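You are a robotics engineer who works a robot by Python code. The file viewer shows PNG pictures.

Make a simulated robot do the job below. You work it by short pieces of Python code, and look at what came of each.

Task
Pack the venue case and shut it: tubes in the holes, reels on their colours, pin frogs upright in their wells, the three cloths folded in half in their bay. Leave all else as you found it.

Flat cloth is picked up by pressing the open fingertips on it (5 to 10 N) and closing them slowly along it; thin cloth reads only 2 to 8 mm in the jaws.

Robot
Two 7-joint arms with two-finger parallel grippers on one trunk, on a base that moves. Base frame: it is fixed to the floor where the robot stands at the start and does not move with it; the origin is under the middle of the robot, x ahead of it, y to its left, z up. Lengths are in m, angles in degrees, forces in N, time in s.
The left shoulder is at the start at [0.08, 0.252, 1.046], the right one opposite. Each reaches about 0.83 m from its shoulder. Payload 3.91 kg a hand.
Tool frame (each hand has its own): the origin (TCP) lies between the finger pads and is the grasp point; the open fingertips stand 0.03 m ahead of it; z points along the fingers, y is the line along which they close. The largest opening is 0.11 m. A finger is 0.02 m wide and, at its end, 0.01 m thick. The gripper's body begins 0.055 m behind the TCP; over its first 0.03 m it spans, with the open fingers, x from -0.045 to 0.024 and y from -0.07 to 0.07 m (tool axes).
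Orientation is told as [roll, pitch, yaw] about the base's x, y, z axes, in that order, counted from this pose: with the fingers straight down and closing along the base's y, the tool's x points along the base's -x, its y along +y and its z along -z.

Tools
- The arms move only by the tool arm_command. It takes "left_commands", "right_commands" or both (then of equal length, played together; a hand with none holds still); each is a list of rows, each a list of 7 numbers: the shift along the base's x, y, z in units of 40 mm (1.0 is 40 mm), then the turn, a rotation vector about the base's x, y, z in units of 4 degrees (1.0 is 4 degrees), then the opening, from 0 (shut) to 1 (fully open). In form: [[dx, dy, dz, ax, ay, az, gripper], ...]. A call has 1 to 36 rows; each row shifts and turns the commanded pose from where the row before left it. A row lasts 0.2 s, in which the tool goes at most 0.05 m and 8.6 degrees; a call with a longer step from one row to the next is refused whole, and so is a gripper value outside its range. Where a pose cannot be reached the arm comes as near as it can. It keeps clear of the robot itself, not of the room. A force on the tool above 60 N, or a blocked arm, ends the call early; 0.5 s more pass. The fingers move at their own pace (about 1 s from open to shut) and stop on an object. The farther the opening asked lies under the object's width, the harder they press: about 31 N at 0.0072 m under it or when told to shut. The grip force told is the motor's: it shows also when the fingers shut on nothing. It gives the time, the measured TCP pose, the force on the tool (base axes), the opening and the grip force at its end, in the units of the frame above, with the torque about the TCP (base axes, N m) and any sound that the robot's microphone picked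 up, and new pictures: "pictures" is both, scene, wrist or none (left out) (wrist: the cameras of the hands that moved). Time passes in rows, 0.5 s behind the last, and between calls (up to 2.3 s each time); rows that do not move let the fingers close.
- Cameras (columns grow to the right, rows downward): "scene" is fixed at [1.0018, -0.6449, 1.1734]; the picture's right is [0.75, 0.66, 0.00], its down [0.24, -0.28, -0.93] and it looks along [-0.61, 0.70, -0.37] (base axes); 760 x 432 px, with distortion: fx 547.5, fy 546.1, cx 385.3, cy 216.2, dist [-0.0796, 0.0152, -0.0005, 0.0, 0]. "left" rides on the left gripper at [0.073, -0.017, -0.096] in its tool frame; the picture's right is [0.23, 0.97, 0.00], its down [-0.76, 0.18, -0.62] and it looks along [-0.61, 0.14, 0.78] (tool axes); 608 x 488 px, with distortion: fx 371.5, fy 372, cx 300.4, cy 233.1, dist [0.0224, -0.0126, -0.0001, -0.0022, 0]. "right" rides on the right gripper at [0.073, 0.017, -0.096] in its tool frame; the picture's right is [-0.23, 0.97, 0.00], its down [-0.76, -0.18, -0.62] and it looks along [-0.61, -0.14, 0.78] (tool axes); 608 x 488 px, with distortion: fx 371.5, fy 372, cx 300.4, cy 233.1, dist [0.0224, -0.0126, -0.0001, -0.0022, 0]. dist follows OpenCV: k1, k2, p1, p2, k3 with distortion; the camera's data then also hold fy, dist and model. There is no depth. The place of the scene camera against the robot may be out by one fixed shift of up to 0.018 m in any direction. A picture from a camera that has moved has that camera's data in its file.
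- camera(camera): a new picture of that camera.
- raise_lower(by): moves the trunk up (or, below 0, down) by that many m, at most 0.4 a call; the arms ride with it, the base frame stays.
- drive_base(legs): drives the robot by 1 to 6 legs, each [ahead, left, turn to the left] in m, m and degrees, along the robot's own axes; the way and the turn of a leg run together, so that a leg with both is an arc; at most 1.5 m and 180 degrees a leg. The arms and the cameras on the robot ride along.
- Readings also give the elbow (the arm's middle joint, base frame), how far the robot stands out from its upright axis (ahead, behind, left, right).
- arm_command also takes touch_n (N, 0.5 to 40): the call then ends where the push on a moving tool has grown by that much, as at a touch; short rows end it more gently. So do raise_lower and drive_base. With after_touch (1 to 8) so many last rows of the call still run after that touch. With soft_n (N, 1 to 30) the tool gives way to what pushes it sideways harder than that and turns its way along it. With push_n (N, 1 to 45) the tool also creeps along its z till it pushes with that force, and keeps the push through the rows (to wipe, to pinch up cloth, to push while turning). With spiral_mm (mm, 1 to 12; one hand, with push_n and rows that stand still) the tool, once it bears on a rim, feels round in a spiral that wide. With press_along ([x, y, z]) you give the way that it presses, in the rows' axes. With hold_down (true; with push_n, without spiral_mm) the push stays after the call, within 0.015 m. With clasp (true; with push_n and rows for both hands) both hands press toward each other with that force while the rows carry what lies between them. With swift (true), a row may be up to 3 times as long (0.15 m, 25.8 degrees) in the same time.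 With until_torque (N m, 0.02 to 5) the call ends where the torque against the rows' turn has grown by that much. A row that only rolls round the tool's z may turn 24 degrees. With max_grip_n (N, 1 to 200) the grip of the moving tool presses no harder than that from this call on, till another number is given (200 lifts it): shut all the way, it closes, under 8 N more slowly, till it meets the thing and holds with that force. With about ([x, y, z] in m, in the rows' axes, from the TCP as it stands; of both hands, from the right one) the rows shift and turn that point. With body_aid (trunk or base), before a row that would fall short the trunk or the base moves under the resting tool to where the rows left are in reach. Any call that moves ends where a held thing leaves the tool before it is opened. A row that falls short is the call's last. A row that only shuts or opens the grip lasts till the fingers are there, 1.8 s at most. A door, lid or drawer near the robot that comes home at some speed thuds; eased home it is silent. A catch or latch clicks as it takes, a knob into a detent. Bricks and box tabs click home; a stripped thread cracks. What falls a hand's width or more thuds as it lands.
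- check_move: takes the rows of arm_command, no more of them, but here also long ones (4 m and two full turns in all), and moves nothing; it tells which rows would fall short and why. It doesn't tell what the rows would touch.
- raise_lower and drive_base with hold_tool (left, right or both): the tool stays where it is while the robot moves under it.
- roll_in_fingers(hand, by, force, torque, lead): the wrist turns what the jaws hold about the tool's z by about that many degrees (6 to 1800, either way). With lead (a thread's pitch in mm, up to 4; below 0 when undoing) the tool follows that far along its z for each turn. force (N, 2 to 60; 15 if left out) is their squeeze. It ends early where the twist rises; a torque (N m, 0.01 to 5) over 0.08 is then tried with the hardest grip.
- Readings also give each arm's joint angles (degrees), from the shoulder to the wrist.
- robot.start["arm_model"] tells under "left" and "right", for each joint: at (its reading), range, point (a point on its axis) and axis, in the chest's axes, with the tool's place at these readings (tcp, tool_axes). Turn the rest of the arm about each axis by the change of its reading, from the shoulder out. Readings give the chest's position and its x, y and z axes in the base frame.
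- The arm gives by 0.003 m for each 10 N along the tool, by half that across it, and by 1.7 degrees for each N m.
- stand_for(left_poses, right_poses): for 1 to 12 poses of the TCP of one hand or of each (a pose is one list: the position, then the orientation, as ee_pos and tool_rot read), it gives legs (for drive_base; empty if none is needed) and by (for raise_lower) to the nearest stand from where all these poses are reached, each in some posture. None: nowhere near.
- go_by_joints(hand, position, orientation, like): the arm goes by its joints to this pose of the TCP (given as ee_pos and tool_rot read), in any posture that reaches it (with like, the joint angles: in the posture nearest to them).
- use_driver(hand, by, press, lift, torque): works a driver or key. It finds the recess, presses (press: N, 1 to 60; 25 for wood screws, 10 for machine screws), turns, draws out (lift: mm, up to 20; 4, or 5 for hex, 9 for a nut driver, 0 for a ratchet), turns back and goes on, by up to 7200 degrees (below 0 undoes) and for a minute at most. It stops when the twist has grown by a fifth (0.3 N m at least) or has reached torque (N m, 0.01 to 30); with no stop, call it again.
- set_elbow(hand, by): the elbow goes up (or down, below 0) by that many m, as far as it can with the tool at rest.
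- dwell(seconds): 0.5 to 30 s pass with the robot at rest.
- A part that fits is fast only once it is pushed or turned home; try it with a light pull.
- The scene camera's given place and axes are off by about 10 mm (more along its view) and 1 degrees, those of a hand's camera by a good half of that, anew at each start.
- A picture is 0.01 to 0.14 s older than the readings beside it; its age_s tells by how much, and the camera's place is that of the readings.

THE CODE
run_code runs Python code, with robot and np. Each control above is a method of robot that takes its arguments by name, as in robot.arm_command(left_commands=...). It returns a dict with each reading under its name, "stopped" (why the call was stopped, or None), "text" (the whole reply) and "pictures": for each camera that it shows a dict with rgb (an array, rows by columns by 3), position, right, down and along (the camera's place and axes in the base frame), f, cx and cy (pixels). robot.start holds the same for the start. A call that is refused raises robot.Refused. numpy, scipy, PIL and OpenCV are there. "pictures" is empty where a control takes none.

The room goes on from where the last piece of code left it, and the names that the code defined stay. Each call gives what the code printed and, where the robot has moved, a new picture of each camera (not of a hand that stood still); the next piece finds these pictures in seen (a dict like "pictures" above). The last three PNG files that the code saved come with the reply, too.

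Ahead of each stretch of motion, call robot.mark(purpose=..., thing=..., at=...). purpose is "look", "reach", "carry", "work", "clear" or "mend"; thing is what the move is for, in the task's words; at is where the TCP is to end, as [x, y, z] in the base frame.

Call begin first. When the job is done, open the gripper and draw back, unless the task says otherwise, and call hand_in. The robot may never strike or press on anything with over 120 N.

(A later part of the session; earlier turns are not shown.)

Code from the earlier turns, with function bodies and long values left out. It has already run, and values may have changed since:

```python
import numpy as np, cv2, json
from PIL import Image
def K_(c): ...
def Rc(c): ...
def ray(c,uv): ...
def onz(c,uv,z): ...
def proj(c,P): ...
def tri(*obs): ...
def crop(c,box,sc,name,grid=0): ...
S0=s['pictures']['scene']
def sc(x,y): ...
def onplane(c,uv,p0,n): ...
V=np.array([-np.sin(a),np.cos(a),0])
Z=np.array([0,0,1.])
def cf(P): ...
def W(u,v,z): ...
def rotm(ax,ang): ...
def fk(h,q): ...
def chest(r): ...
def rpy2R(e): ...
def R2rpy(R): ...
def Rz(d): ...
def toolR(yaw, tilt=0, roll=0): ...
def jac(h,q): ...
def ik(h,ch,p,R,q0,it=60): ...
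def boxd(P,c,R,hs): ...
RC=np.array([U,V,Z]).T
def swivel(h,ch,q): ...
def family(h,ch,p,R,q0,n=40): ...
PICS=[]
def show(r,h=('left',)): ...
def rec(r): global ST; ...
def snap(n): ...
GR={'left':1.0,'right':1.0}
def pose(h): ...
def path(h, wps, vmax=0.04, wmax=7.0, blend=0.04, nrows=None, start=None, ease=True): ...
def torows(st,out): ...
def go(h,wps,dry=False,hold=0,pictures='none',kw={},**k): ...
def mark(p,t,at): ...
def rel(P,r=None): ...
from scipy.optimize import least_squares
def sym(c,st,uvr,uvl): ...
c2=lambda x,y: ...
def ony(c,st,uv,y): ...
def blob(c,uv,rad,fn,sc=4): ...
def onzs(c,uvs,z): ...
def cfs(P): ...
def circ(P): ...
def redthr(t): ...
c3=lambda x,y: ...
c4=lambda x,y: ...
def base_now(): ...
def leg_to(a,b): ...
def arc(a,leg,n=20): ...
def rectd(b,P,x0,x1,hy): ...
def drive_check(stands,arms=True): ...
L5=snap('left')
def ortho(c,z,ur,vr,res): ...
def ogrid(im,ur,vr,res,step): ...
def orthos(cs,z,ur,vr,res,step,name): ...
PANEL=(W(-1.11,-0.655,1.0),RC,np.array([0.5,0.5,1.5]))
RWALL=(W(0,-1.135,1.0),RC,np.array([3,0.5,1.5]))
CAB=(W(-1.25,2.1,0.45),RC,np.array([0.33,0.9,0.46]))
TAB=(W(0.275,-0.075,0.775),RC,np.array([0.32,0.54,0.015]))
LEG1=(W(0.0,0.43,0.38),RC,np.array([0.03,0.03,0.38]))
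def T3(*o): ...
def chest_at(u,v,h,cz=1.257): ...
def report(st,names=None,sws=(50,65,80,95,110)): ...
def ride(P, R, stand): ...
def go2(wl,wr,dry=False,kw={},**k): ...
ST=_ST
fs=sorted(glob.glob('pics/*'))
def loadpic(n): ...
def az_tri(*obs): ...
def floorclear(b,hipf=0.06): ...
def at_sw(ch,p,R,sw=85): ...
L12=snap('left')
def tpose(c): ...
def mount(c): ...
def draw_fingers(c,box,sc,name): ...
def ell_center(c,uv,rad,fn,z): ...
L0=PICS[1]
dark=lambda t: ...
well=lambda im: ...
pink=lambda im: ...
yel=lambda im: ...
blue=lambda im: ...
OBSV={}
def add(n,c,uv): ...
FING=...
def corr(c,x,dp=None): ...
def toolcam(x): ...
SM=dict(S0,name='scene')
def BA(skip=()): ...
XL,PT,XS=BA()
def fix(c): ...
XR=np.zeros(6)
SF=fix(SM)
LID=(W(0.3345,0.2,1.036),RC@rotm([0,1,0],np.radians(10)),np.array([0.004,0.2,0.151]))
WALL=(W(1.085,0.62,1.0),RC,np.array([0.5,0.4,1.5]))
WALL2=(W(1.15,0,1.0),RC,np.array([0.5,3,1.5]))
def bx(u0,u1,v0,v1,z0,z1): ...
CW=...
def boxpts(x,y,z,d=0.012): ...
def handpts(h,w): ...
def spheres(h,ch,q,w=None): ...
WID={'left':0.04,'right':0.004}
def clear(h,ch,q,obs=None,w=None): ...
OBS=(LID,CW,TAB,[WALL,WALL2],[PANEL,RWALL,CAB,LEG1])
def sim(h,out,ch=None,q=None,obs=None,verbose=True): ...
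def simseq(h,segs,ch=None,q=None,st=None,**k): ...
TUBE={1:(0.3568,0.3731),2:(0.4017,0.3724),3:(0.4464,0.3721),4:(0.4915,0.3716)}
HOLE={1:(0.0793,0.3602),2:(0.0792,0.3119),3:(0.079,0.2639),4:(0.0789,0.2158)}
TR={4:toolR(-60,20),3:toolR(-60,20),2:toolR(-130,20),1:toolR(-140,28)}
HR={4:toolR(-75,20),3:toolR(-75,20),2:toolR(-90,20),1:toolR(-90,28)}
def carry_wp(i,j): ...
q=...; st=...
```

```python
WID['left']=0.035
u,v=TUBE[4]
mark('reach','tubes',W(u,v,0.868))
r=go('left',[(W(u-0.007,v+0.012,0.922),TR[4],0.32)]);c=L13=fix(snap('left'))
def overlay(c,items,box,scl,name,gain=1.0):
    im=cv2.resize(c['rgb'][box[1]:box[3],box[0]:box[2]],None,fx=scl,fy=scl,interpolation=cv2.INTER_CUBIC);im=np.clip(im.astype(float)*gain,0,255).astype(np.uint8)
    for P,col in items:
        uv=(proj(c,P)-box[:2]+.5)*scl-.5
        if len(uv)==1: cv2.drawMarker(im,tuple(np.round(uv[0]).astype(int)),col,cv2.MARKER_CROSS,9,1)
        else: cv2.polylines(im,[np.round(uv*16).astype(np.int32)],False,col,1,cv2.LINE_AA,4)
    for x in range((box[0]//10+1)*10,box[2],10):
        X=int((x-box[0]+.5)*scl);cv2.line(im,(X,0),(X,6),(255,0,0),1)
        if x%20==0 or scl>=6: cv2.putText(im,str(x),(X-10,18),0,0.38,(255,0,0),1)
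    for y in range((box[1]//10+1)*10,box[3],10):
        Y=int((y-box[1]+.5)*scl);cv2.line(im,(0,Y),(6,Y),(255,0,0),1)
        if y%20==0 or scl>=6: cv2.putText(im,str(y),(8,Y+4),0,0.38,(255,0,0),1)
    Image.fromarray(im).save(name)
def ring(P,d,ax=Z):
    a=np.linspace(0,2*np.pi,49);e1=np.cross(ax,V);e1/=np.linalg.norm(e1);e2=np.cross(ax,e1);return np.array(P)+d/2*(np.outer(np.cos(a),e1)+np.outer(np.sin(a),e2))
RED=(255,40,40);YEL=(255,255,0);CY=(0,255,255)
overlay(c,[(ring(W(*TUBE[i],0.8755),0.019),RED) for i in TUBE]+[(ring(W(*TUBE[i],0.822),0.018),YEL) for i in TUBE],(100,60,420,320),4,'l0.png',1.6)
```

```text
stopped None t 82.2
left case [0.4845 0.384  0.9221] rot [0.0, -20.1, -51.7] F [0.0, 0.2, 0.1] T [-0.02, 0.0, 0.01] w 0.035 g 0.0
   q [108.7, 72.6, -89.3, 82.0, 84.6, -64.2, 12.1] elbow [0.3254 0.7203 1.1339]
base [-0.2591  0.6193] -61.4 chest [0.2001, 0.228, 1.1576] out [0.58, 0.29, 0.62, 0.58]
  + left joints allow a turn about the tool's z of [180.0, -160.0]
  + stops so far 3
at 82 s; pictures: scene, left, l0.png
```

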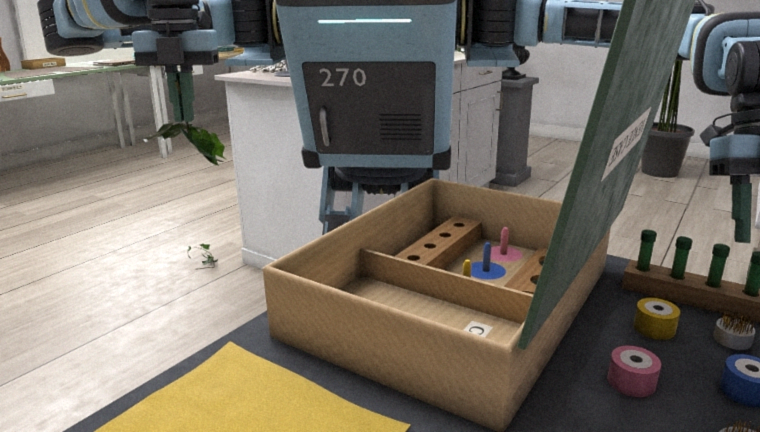

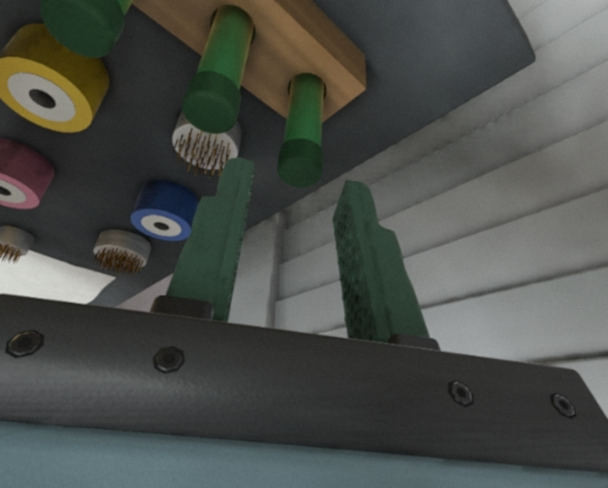

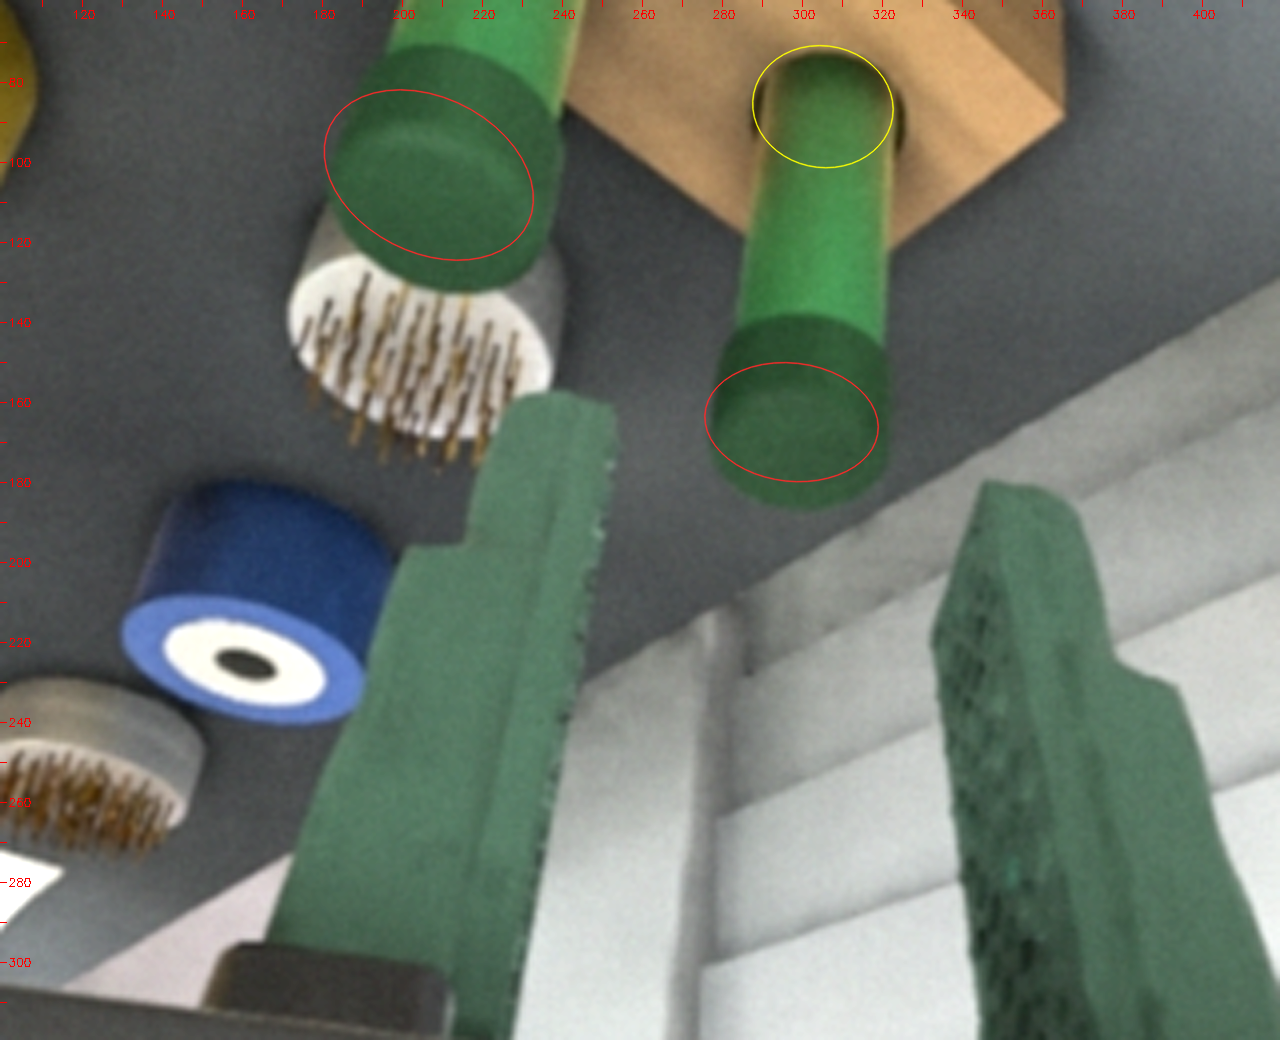

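```python
c0=PICS[-1]
for n,uv in dict(t4=(299.7,170.5),t3=(211,110),br=(161.4,225.3),yr=(42,98),pr=(3,191),rackc=(365.5,88.5),f1=(204.5,145.5)).items(): add(n,c0,uv)
XL,PT,XS=BA(skip=('ivB',));SF=fix(SM)
c=fix(c0)
for z in(0.874,0.876,0.878): print(z,cf(onz(c,(299.7,170.5),z)),cf(onz(c,(211,110),z)))
```

```text
mount [ 0.0019 -0.0044 -0.0048] [-0.6075 -0.131   0.3535] sd [0.0006 0.0008 0.0013] [0.2569 0.2039 0.1749] pad [0.0095 0.03   0.0005] cost 23.18936087110223 82
h1 [0.0807 0.36   0.8337] [0.0014 0.0011 0.0024]
h2 [0.0807 0.3118 0.8333] [0.0014 0.0012 0.0024]
h3 [0.0805 0.2641 0.8333] [0.0015 0.0013 0.0024]
h4 [0.0805 0.2162 0.8332] [0.0015 0.0015 0.0025]
pk [0.1602 0.3557 0.8043] [0.0015 0.0013 0.0025]
bl [0.1605 0.2886 0.8044] [0.0016 0.0015 0.0024]
w1 [0.2454 0.3532 0.8104] [0.0021 0.0014 0.0035]
w2 [0.2451 0.2873 0.8112] [0.0021 0.0014 0.0034]
t3 [0.4469 0.373  0.8782] [0.0012 0.0016 0.0018]
t4 [0.4922 0.3709 0.877 ] [0.0015 0.0018 0.0018]
t2 [0.4022 0.3727 0.8786] [0.0013 0.002  0.0018]
t1 [0.3575 0.3733 0.8781] [0.0011 0.0016 0.0017]
br [0.4952 0.1882 0.8262] [0.0016 0.0019 0.0022]
rackc [0.5126 0.3922 0.823 ] [0.0015 0.0017 0.0023]
tabc [0.5783 0.4546 0.7947] [0.0031 0.0025 0.004 ]
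cc [0.3038 0.3984 0.8898] [0.0013 0.0013 0.0016]
pr [0.3898 0.1425 0.8267] [0.0017 0.0022 0.0022]
yr [0.3929 0.2657 0.8263] [0.0014 0.0017 0.0019]
ptip [0.1601 0.3556 0.8483] [0.0015 0.0012 0.0024]
btip [0.1599 0.2886 0.8479] [0.0015 0.0014 0.0023]
ytip [0.1599 0.222  0.8474] [0.0015 0.0014 0.0023]
f1 [0.4781 0.2875 0.8159] [0.0015 0.0017 0.002 ]
[[ 0.0003 -0.0001  0.0003 -0.0001 -0.0009  0.0006]
 [ 0.0006  0.0005  0.0003  0.0003 -0.0009  0.0003]
 [-0.001  -0.0014 -0.0003 -0.0029  0.0038 -0.0006]
 [-0.0032  0.0186 -0.0094  0.0008  0.0067  0.0056]
 [ 0.0002  0.0005 -0.0005  0.0004  0.0001  0.0005]
 [-0.      0.0004 -0.0002 -0.0002 -0.0005  0.    ]
 [ 0.0005  0.0002  0.0007 -0.0004 -0.0006  0.0008]
 [-0.0009 -0.0006 -0.0001  0.0006 -0.0003 -0.0002]]
0.874 [0.4954 0.3685 0.874 ] [0.4492 0.3695 0.874 ]
0.876 [0.494  0.3703 0.876 ] [0.4486 0.3714 0.876 ]
0.878 [0.4926 0.3721 0.878 ] [0.448  0.3732 0.878 ]
at 82 s; pictures: none, as the robot has not moved
```

```python
TUBE={1:(0.3577,0.3733),2:(0.4025,0.3727),3:(0.4475,0.3725),4:(0.4927,0.3713)}
def grip(h,w,**kw):
    r=rec(robot.arm_command(**{h+'_commands':[[0,0,0,0,0,0,w/0.11]]},pictures='none',**kw));GR[h]=w/0.11;show(r,(h,));return r
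u,v=TUBE[4]
r=go('left',[(W(u,v,0.870),TR[4],0.30)],vmax=0.025)
r=grip('left',0.013)
c=L14=fix(snap('left'));GRASP=pose('left')
overlay(c,[(ring(W(u,v,0.877),0.0195),RED),(ring(W(u,v,0.823),0.018),YEL)],(160,60,440,340),4,'l0.png',1.5)
```

```text
stopped None t 83.5
left case [0.4924 0.3707 0.8702] rot [-0.2, -20.0, -51.3] F [-0.4, 0.1, 0.3] T [-0.01, -0.05, 0.02] w 0.035 g 0.1
   q [102.9, 68.2, -89.8, 75.5, 84.7, -57.9, 10.7] elbow [0.3259 0.6968 1.116 ]
base [-0.259   0.6193] -61.4 chest [0.2001, 0.228, 1.1576] out [0.6, 0.29, 0.62, 0.58]
  + left joints allow a turn about the tool's z of [180.0, -160.0]
  + stops so far 3
stopped None t 84.6
left case [0.4923 0.3707 0.8705] rot [-0.1, -20.1, -51.3] F [0.1, -0.1, 0.4] T [0.02, -0.01, 0.02] w 0.0185 g 24.2
   q [102.9, 68.2, -89.8, 75.6, 84.7, -57.8, 10.7] elbow [0.325 0.697 1.116]
base [-0.2591  0.6193] -61.4 chest [0.2, 0.228, 1.1576] out [0.6, 0.29, 0.62, 0.58]
  + left_mean force [-0.04, -0.04, 0.19]
  + right_mean force [0.27, 0.03, -0.24]
  + left joints allow a turn about the tool's z of [180.0, -160.0]
  + stops so far 3
at 85 s; pictures: scene, left, l0.png
```

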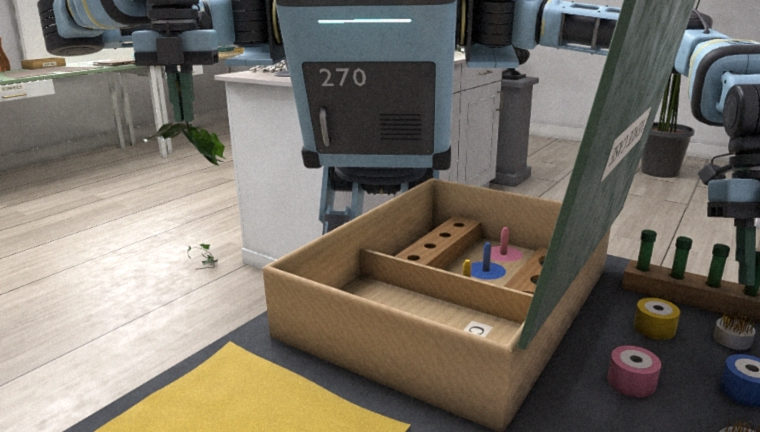

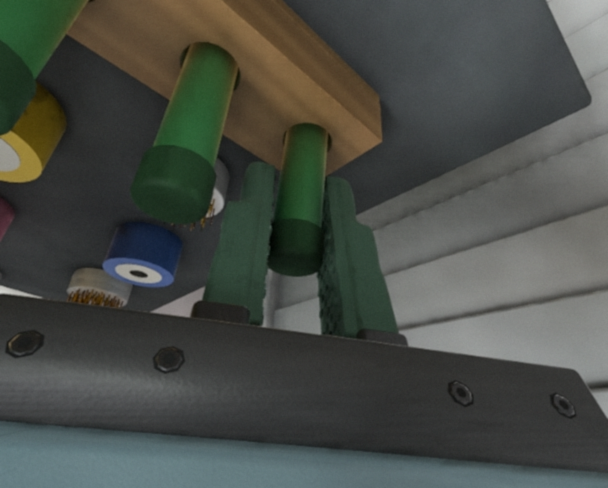

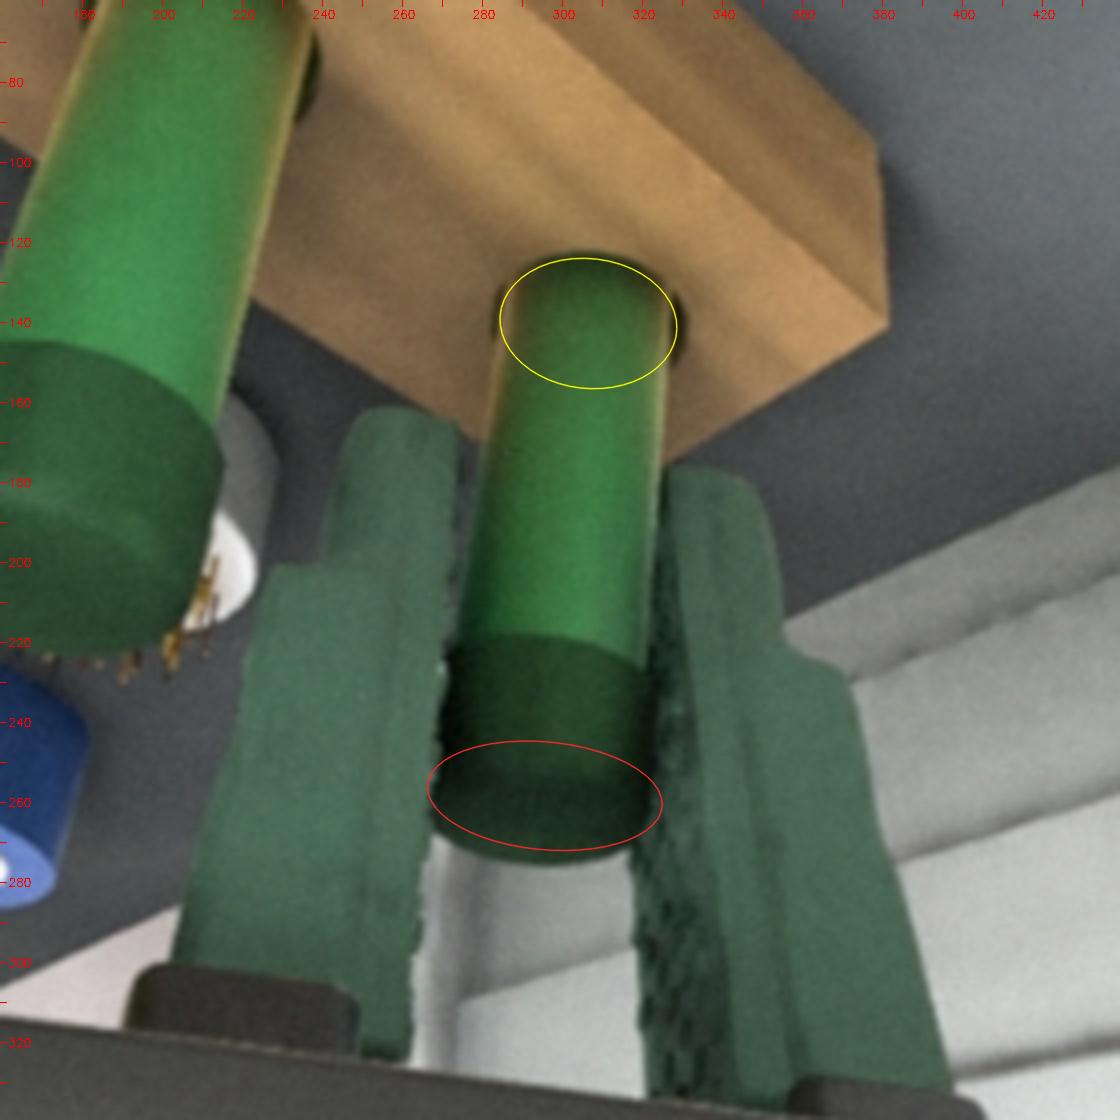

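```python
HOLE={1:(0.080,0.3601),2:(0.080,0.3119),3:(0.0798,0.264),4:(0.0797,0.216)}
def carry_wp(i,j,t=20,zend=0.928):
    p=cf(pose('left')[0]);u,v=p[:2];hu,hv=HOLE[j]
    return [(W(u,v,0.942),TR[i]),(W(u+(0.0 if i<3 else -0.03),v+0.075,0.985),TR[i]),(W(0.33,0.48,0.995),toolR(-85,t)),(W(0.20,0.445,0.995),toolR(-82,t)),(W(hu+0.005,hv+0.012,0.99),HR[j]),(W(hu,hv,zend),HR[j])]
wp=carry_wp(4,4)
go('left',wp,dry=True,blend=0.03)
mark('carry','tubes',W(*HOLE[4],0.877))
r=go('left',wp,blend=0.03);c=fix(snap('left'));cs=fix(snap('scene'))
def tubeviews(j,Ltip=0.078):
    p,R=pose('left');tip=p-Z*Ltip
    it=[(ring(W(*HOLE[j],0.8325),0.0185),YEL),(ring(tip,0.016),RED)]
    overlay(fix(snap('left')),it,(220,20,400,200),6,'l0.png',1.3)
    uv=proj(SF,W(*HOLE[j],0.85))[0].astype(int)
    overlay(scene_mean(4),it,(uv[0]-35,uv[1]-45,uv[0]+35,uv[1]+25),12,'s1.png',1.3)
def scene_mean(n=4):
    cs=[robot.camera(camera='scene')['pictures']['scene'] for _ in range(n)];return dict(SF,rgb=np.mean([c['rgb'] for c in cs],axis=0).astype(np.uint8))
tubeviews(4)
```

```text
sim ok True lid,case,tab,wall,other [0.03  0.051 0.07  0.029 0.229] at [ 5 20  0  0 20] of 21 q [110.  34. -90. 110.  66. -80.  65.] sw 92
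21 rows every row is in reach
stopped None t 89.2
left case [0.0792 0.2156 0.9275] rot [0.2, -20.0, -67.0] F [0.2, -0.3, -0.7] T [0.02, 0.01, 0.01] w 0.0185 g 23.5
   q [111.0, 33.7, -92.0, 110.3, 66.6, -78.5, 65.4] elbow [0.2726 0.5035 1.1241]
base [-0.2591  0.6193] -61.4 chest [0.2, 0.2278, 1.1577] out [0.54, 0.29, 0.47, 0.58]
  + left joints allow a turn about the tool's z of [240.0, -130.0]
  + stops so far 3
at 89 s; pictures: scene, left, l0.png, s1.png
```

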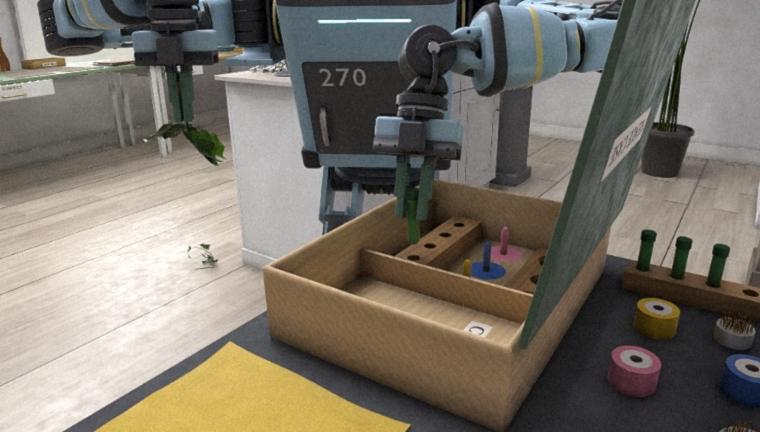

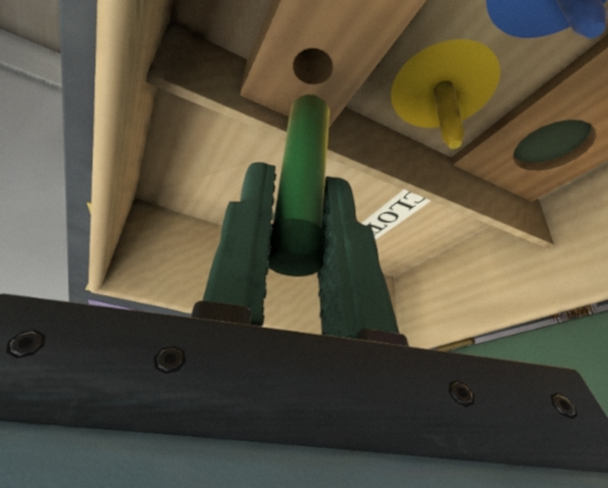

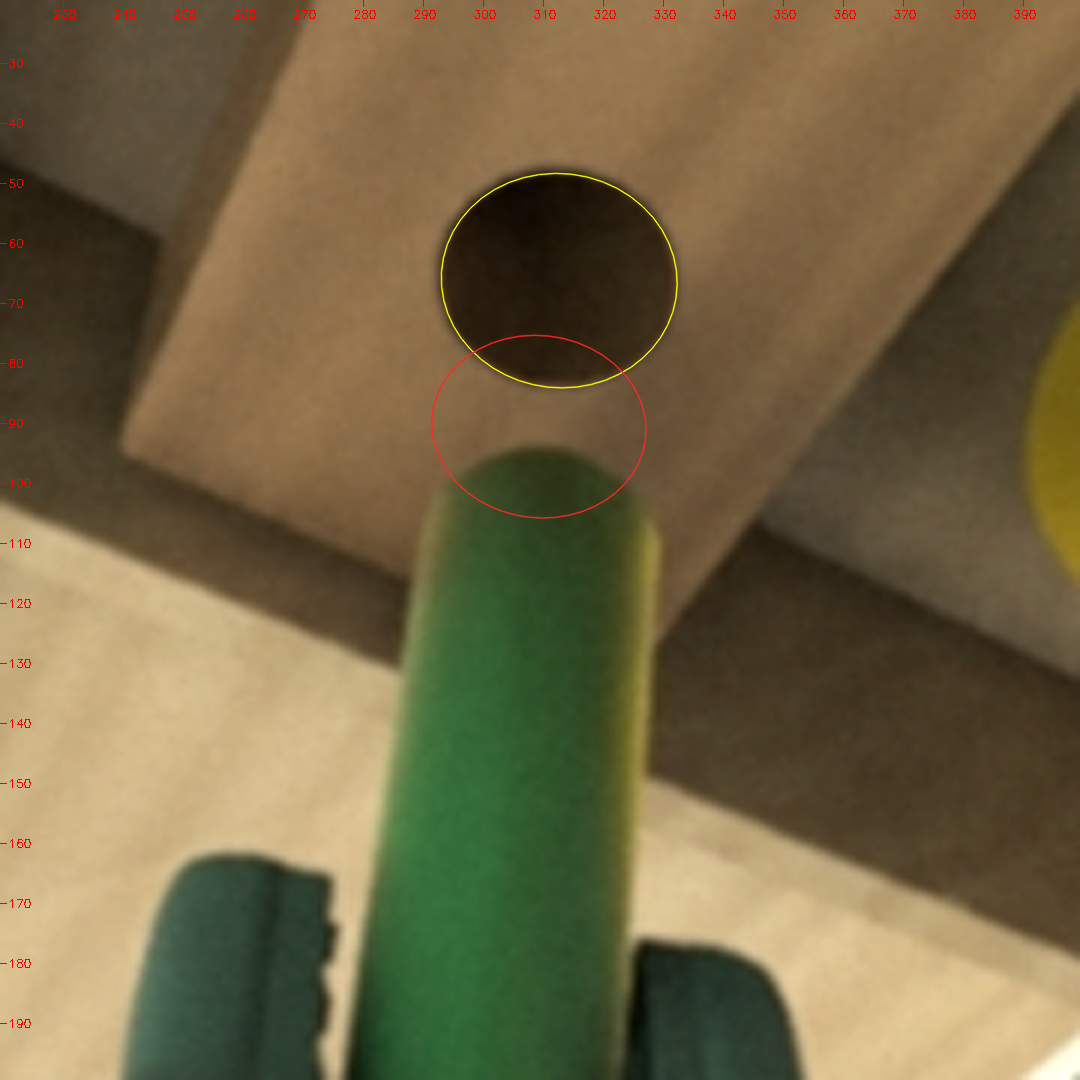

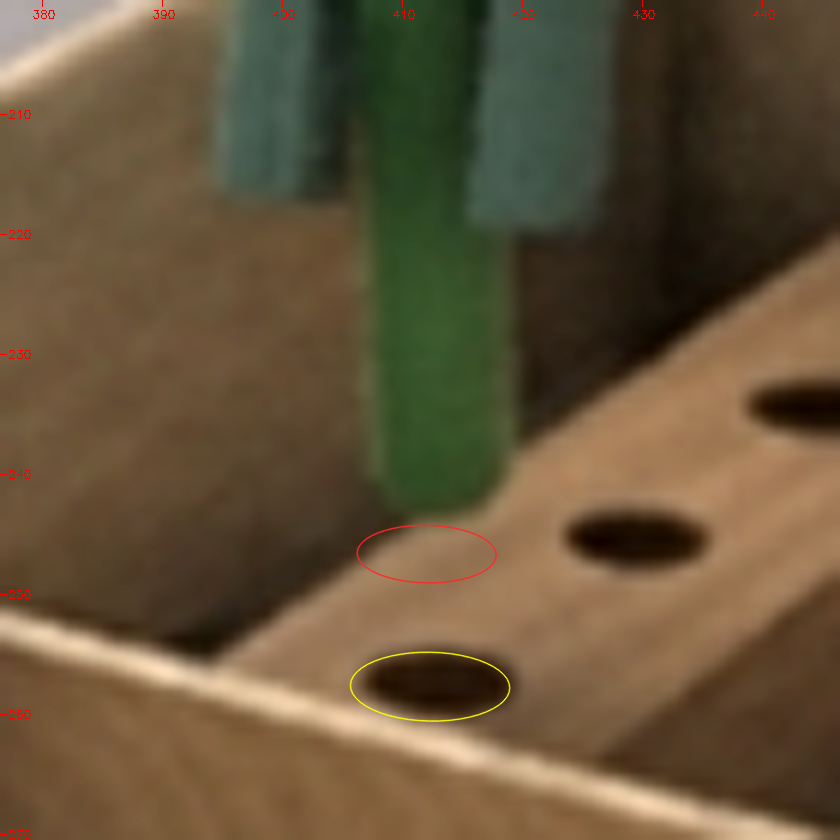

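```python
c=fix(PICS[-1]);print(c['name'])
tip=T3((c,(309.7,111)),(SF,(413.2,238.8)));hole=T3((c,(312.5,66)),(SF,(413.0,257.3)));print(tip,hole,tip[0]-hole[0])
```

```text
left
(array([0.0805, 0.2156, 0.8617]), [0.0003, 0.0003]) (array([0.0797, 0.2169, 0.8328]), [0.0005, 0.0005]) [ 0.0008 -0.0013  0.0289]
at 89 s; pictures: none, as the robot has not moved
```

```python
p,R=pose('left');pc=cf(p);u,v=pc[0]-0.0006,pc[1]+0.001
r=go('left',[(W(u,v,0.915),HR[4]),(W(u,v,0.868),HR[4])],vmax=0.01,blend=0.005,ease=False,kw=dict(touch_n=3))
c=fix(snap('left'))
```

```text
stopped stopped in row 6 (left hand): the force on the tool changed by as much as was asked; the commanded pose now lies on the row's line, as far along as the tool got t 92.2
left case [0.0782 0.2164 0.8737] rot [0.1, -20.0, -66.4] F [-0.3, 0.2, 0.6] T [-0.02, -0.01, 0.01] w 0.0185 g 24.3
   q [105.2, 33.0, -94.2, 108.4, 60.0, -74.9, 66.6] elbow [0.2677 0.5042 1.093 ]
base [-0.2591  0.6193] -61.4 chest [0.1999, 0.2281, 1.1576] out [0.54, 0.29, 0.47, 0.58]
  + left joints allow a turn about the tool's z of [260.0, -170.0]
  + stops so far 3
  + stopped in row 6 (left hand) the force on the tool changed by as much as was asked; the commanded pose now lies on the row's line, as far along as the tool got
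at 92 s; pictures: scene, left
```

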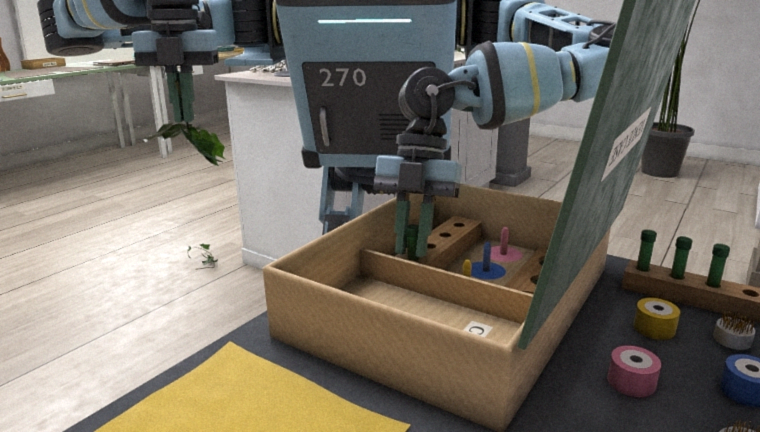

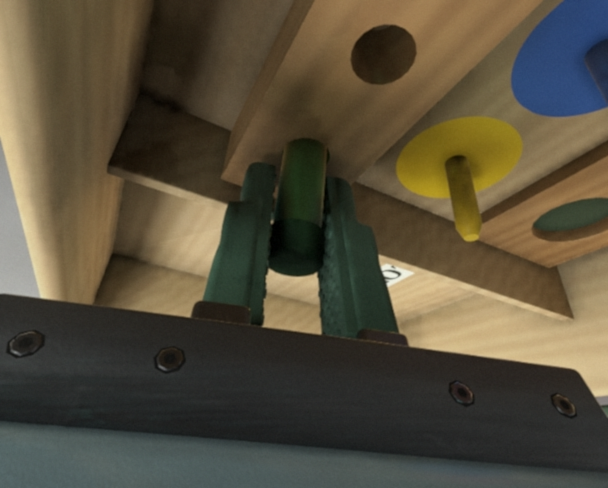

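```python
def go(h,wps,dry=False,hold=0,pictures='none',kw={},pre=None,post=None,**k):
    g0=GR[h]
    if pre is not None: GR[h]=pre/0.11
    st,out=path(h,wps,**k);rows=torows(st,out)
    rows+= [[0,0,0,0,0,0,rows[-1][6]]]*hold
    if pre is not None: rows=[[0,0,0,0,0,0,pre/0.11]]+rows
    if post is not None: rows=rows+[[0,0,0,0,0,0,post/0.11]]
    if dry:
        q,m,ok=sim(h,out);t=robot.check_move(**{h+'_commands':rows[:36]})['text'];print(len(rows),'rows',t);GR[h]=g0;return ('every row' in t),m.min(0)
    r=rec(robot.arm_command(**{h+'_commands':rows},pictures=pictures,**kw));GR[h]=rows[-1][6];show(r,(h,));return r
def safego(h,wps,minc=0.01,**k):
    ok,m=go(h,wps,dry=True,**k)
    if not ok or m.min()<minc: raise RuntimeError('not clear %s'%m)
    return go(h,wps,**k)
def fetch_wp(i,t=20):
    p=cf(pose('left')[0]);u,v=TUBE[i]
    return [(W(p[0],p[1]+0.008,0.935),),(W(0.18,max(p[1]+0.06,0.40),0.955),toolR(-82,t)),(W(0.33,0.475,0.955),toolR(-85 if i>2 else -105,t)),(W(u-(0.02 if i>2 else -0.02),v+0.06,0.95),TR[i]),(W(u,v+0.002,0.925),TR[i]),(W(u,v,0.870),TR[i])]
mark('reach','tubes',W(*TUBE[3],0.87))
r=safego('left',fetch_wp(3),pre=0.032,blend=0.03)
c=fix(snap('left'));u,v=TUBE[3]
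overlay(c,[(ring(W(u,v,0.878),0.0195),RED),(ring(W(u,v,0.823),0.018),YEL)],(160,60,440,340),3,'l0.png',1.5)
```

```text
sim ok True lid,case,tab,wall,other [0.013 0.034 0.048 0.074 0.192] at [13  0 18 18  4] of 19 q [105.  71. -94.  87.  80. -57.  21.] sw 82
20 rows every row is in reach
stopped None t 96.9
left case [0.4489 0.3727 0.8698] rot [-0.4, -20.1, -51.2] F [0.0, 0.0, 0.1] T [0.0, 0.01, 0.01] w 0.0325 g 0.0
   q [104.8, 71.5, -93.0, 87.2, 80.3, -57.4, 20.7] elbow [0.3248 0.7153 1.121 ]
base [-0.2591  0.6193] -61.4 chest [0.2002, 0.2279, 1.1571] out [0.58, 0.29, 0.62, 0.58]
  + left joints allow a turn about the tool's z of [190.0, -150.0]
  + stops so far 3
at 97 s; pictures: scene, left, l0.png
```

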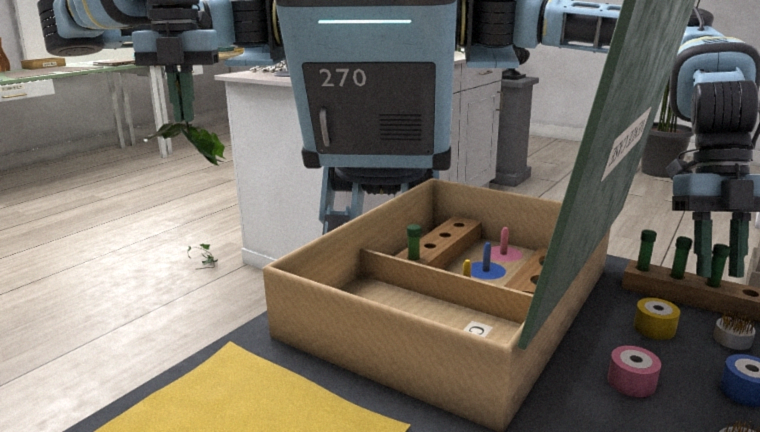

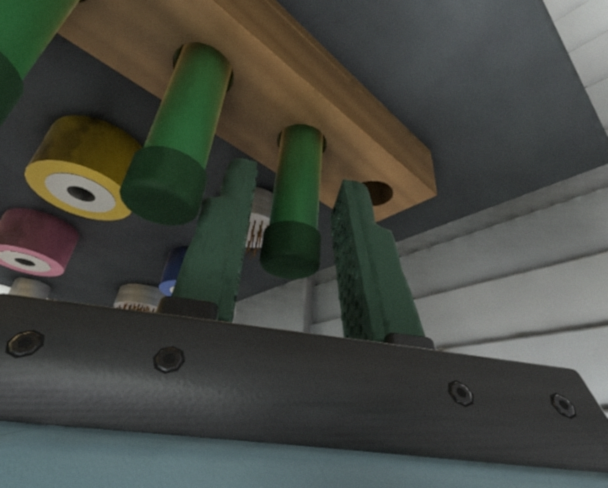

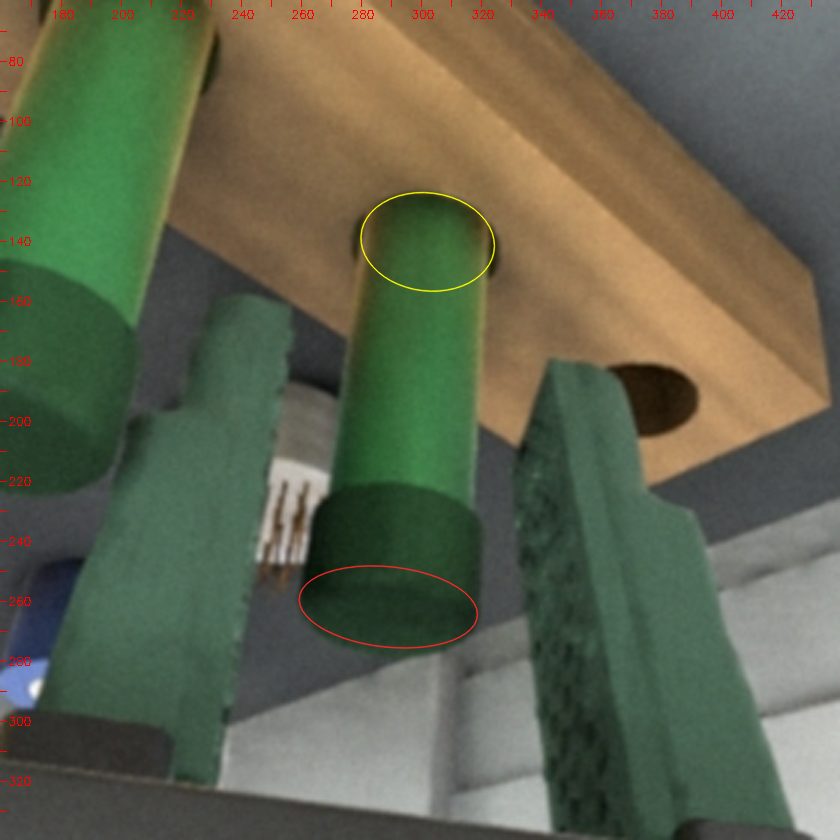

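```python
mark('carry','tubes',W(*HOLE[3],0.874))
r=safego('left',carry_wp(3,3,zend=0.918),pre=0.013,blend=0.03)
def tubeviews(j,Ltip=0.066):
    p,R=pose('left');tip=p-Z*Ltip
    it=[(ring(W(*HOLE[j],0.8325),0.0185),YEL),(ring(tip,0.016),RED)]
    overlay(fix(snap('left')),it,(250,40,370,160),7,'l0.png',1.3)
    uv=proj(SF,W(*HOLE[j],0.85))[0].astype(int)
    overlay(scene_mean(4),it,(uv[0]-25,uv[1]-30,uv[0]+25,uv[1]+20),14,'s1.png',1.3)
tubeviews(3)
```

```text
sim ok True lid,case,tab,wall,other [0.012 0.047 0.069 0.072 0.192] at [ 2 19  0  0 19] of 20 q [110.  40. -93. 121.  64. -79.  70.] sw 90
21 rows every row is in reach
stopped None t 101.7
left case [0.0792 0.2644 0.9175] rot [0.4, -19.9, -66.7] F [-0.1, -0.4, 0.0] T [0.05, -0.01, 0.01] w 0.0185 g 24.1
   q [109.6, 39.5, -92.7, 120.8, 63.6, -80.0, 70.4] elbow [0.2894 0.5332 1.118 ]
base [-0.2591  0.6193] -61.4 chest [0.2002, 0.2279, 1.1571] out [0.5, 0.29, 0.5, 0.58]
  + left joints allow a turn about the tool's z of [260.0, -130.0]
  + stops so far 3
at 102 s; pictures: scene, left, l0.png, s1.png
```

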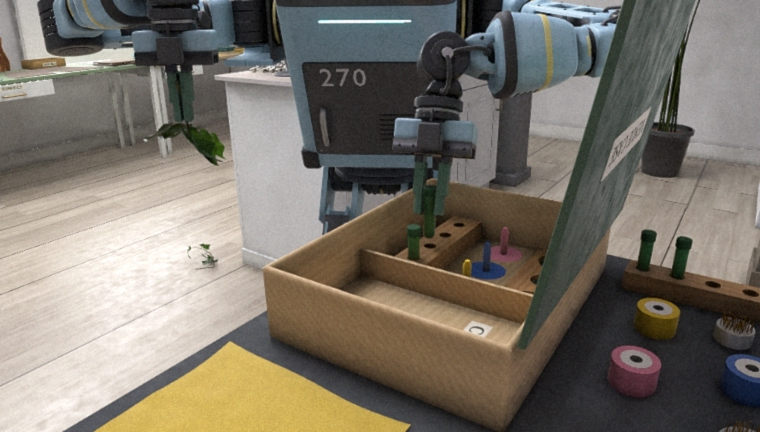

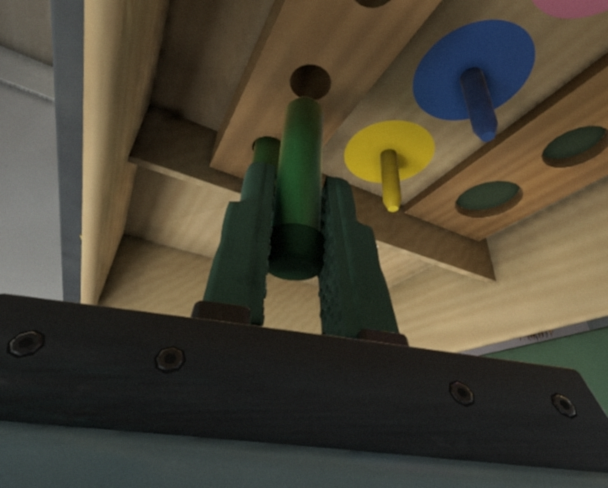

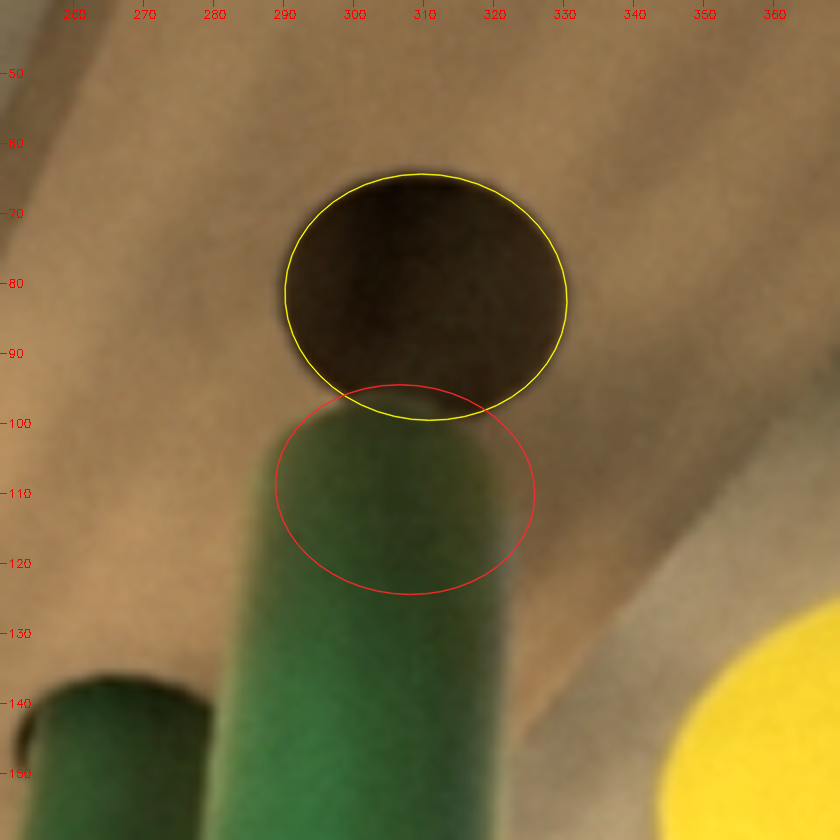

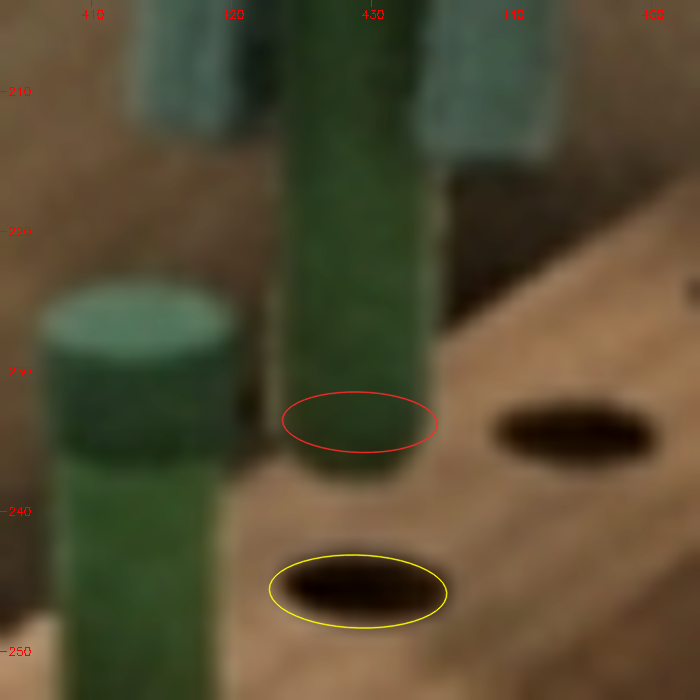

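```python
def insert(j,tipL,holeL,tipS,holeS,zend=0.869):
    c=fix(PICS[-1]);assert c['name']=='left'
    tip=T3((c,tipL),(SF,tipS));hole=T3((c,holeL),(SF,holeS));d=tip[0]-hole[0];print(tip,hole,d)
    assert np.abs(d[:2]).max()<0.004
    pc=cf(pose('left')[0]);u,v=pc[0]-d[0],pc[1]-d[1]
    return go('left',[(W(u,v,pc[2]-0.008),HR[j]),(W(u,v,zend),HR[j])],vmax=0.01,blend=0.004,ease=False,kw=dict(touch_n=3))
r=insert(3,(304.3,112.3),(310.3,82),(428.7,233.5),(429.5,245.3))
for yaw in(-120,-135,-150,-165):
    o=''
    for t in(25,32,40):
        q,ok=ik('left',chest(ST),W(*TUBE[1],0.87),toolR(yaw,t),np.array([104,70,-94,84,115,-64,-74.]));o+=' %s %s'%(ok,np.round(clear('left',chest(ST),q,w=0.032)[:2],3))
    print(yaw,o)
```

```text
(array([0.0787, 0.2632, 0.852 ]), [0.0003, 0.0003]) (array([0.0797, 0.2648, 0.8329]), [0.0003, 0.0003]) [-0.001  -0.0015  0.0191]
stopped stopped in row 5 (left hand): the force on the tool changed by as much as was asked; the commanded pose now lies on the row's line, as far along as the tool got t 104.4
left case [0.0795 0.2662 0.873 ] rot [-0.2, -20.1, -66.5] F [-0.2, 0.0, 0.3] T [0.0, 0.01, 0.01] w 0.0185 g 24.1
   q [104.7, 39.4, -95.8, 119.1, 57.4, -75.8, 71.1] elbow [0.2869 0.5369 1.095 ]
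base [-0.2591  0.6193] -61.4 chest [0.1999, 0.2284, 1.1585] out [0.5, 0.29, 0.5, 0.58]
  + left joints allow a turn about the tool's z of [270.0, -150.0]
  + stops so far 3
  + stopped in row 5 (left hand) the force on the tool changed by as much as was asked; the commanded pose now lies on the row's line, as far along as the tool got
-120  True [-0.003  0.02 ] True [0.004 0.02 ] True [0.01  0.018]
-135  True [0.002 0.021] True [0.008 0.019] True [0.014 0.017]
-150  True [0.005 0.023] True [0.012 0.02 ] True [0.021 0.018]
-165  True [0.01  0.027] True [0.018 0.024] True [0.028 0.022]
at 104 s; pictures: scene, left
```

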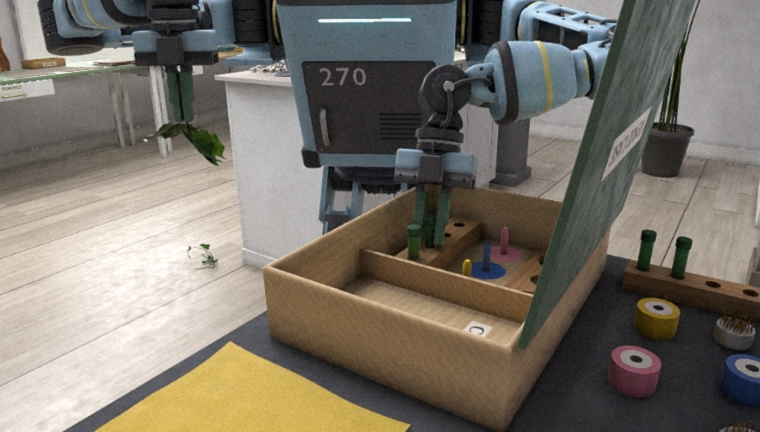

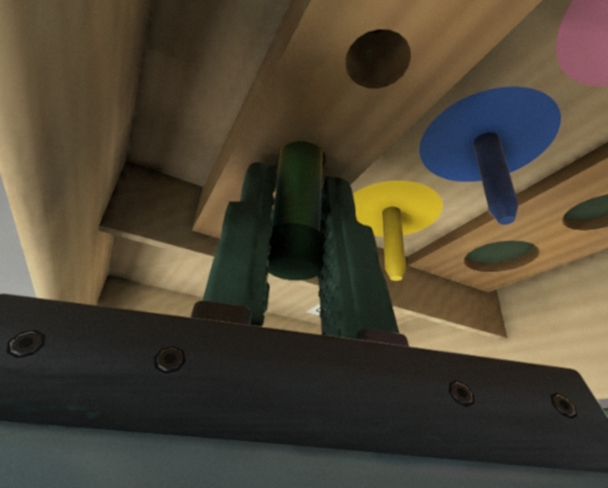

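```python
TR[1]=toolR(-178,26);HR[2]=toolR(-92,26)
u,v=TUBE[1];p=cf(pose('left')[0])
f1=[(W(p[0],p[1]+0.008,0.935),),(W(0.18,0.42,0.955),toolR(-90,22)),(W(0.31,0.50,0.955),toolR(-130,26)),(W(u+0.03,v+0.075,0.945),toolR(-170,26)),(W(u+0.012,v+0.003,0.918),TR[1]),(W(u,v,0.870),TR[1])]
ok,m=go('left',f1,pre=0.032,blend=0.025,dry=True)
st,out=path('left',f1,blend=0.025);q,mm,_=sim('left',out);print(mm[:,0].round(3))
hu,hv=HOLE[2]
c1=[(W(u,v,0.906),TR[1]),(W(u+0.03,v+0.07,0.965),TR[1]),(W(0.33,0.51,0.995),toolR(-130,26)),(W(0.20,0.45,0.995),toolR(-97,26)),(W(hu+0.005,hv+0.012,0.99),HR[2]),(W(hu,hv,0.918),HR[2])]
st,out=path('left',c1,blend=0.008,start=out[-1][:2]);q,mm,_=sim('left',out,q=q);print(mm[:,0].round(3));print(np.array([cf(o[0]) for o in out[:4]]))
sim('left',[(W(hu,hv,0.873),HR[2],0.3)],q=q)
```

```text
sim ok True lid,case,tab,wall,other [0.018 0.032 0.049 0.064 0.174] at [22 22 22 18  0] of 23 q [ 106.   60.  -95.   71.  115.  -84. -110.] sw 82
24 rows every row is in reach
sim ok True lid,case,tab,wall,other [0.018 0.032 0.049 0.064 0.174] at [22 22 22 18  0] of 23 q [ 106.   60.  -95.   71.  115.  -84. -110.] sw 82
[0.065 0.071 0.089 0.101 0.11  0.09  0.071 0.055 0.042 0.038 0.043 0.053 0.059 0.054 0.047 0.04  0.038 0.04  0.037 0.027 0.021 0.019 0.018]
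sim ok True lid,case,tab,wall,other [0.014 0.032 0.07  0.058 0.159] at [ 0  0  0  3 22] of 23 q [108.  51. -95. 133.  58. -70.  57.] sw 89
[0.014 0.017 0.026 0.035 0.034 0.037 0.042 0.049 0.058 0.068 0.076 0.063 0.055 0.053 0.062 0.077 0.093 0.114 0.129 0.114 0.106 0.101 0.099]
[[0.3577 0.3733 0.8913]
 [0.3652 0.3908 0.9207]
 [0.3773 0.419  0.9445]
 [0.3864 0.4444 0.9654]]
sim ok True lid,case,tab,wall,other [0.097 0.024 0.052 0.215 0.125] at [0 0 0 0 0] of 1 q [103.  50. -98. 131.  50. -67.  58.] sw 89
at 104 s; pictures: scene
```

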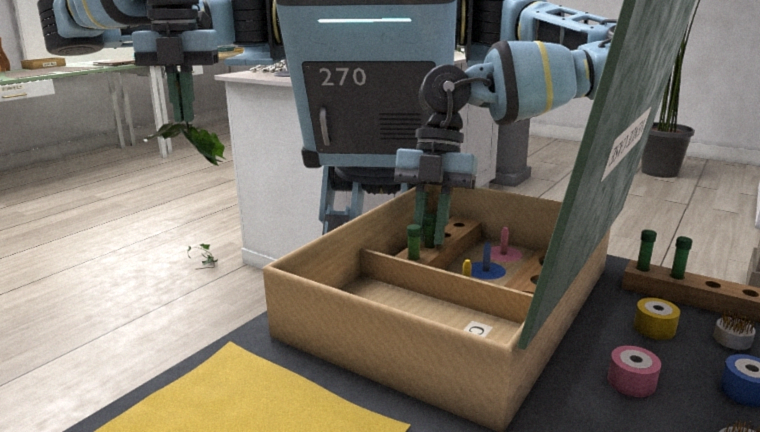

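```python
_path=path
def path(h,wps,lift=None,start=None,**k):
    if not lift: return _path(h,wps,start=start,**k)
    p0,R0=start or pose(h);first=[(p0+Z*d,R0,GR[h]) for d in lift]
    _,out=_path(h,wps,start=first[-1][:2],**k);return (p0,R0),first+out
mark('reach','tubes',W(u,v,0.87))
r=go('left',f1,pre=0.032,blend=0.025)
c=fix(snap('left'))
overlay(c,[(ring(W(u,v,0.878),0.0195),RED),(ring(W(u,v,0.823),0.018),YEL)],(160,60,440,340),3,'l0.png',1.5)
```

```text
stopped None t 109.9
left case [0.3579 0.3732 0.8696] rot [-0.1, -26.0, -169.2] F [0.0, 0.2, -0.3] T [-0.06, 0.0, 0.0] w 0.0325 g 0.0
   q [105.4, 60.5, -93.9, 71.2, 114.5, -84.2, -109.4] elbow [0.3232 0.6518 1.114 ]
base [-0.2591  0.6193] -61.4 chest [0.2, 0.2282, 1.158] out [0.59, 0.29, 0.6, 0.58]
  + left joints allow a turn about the tool's z of [60.0, -290.0]
  + stops so far 3
at 110 s; pictures: scene, left, l0.png
```

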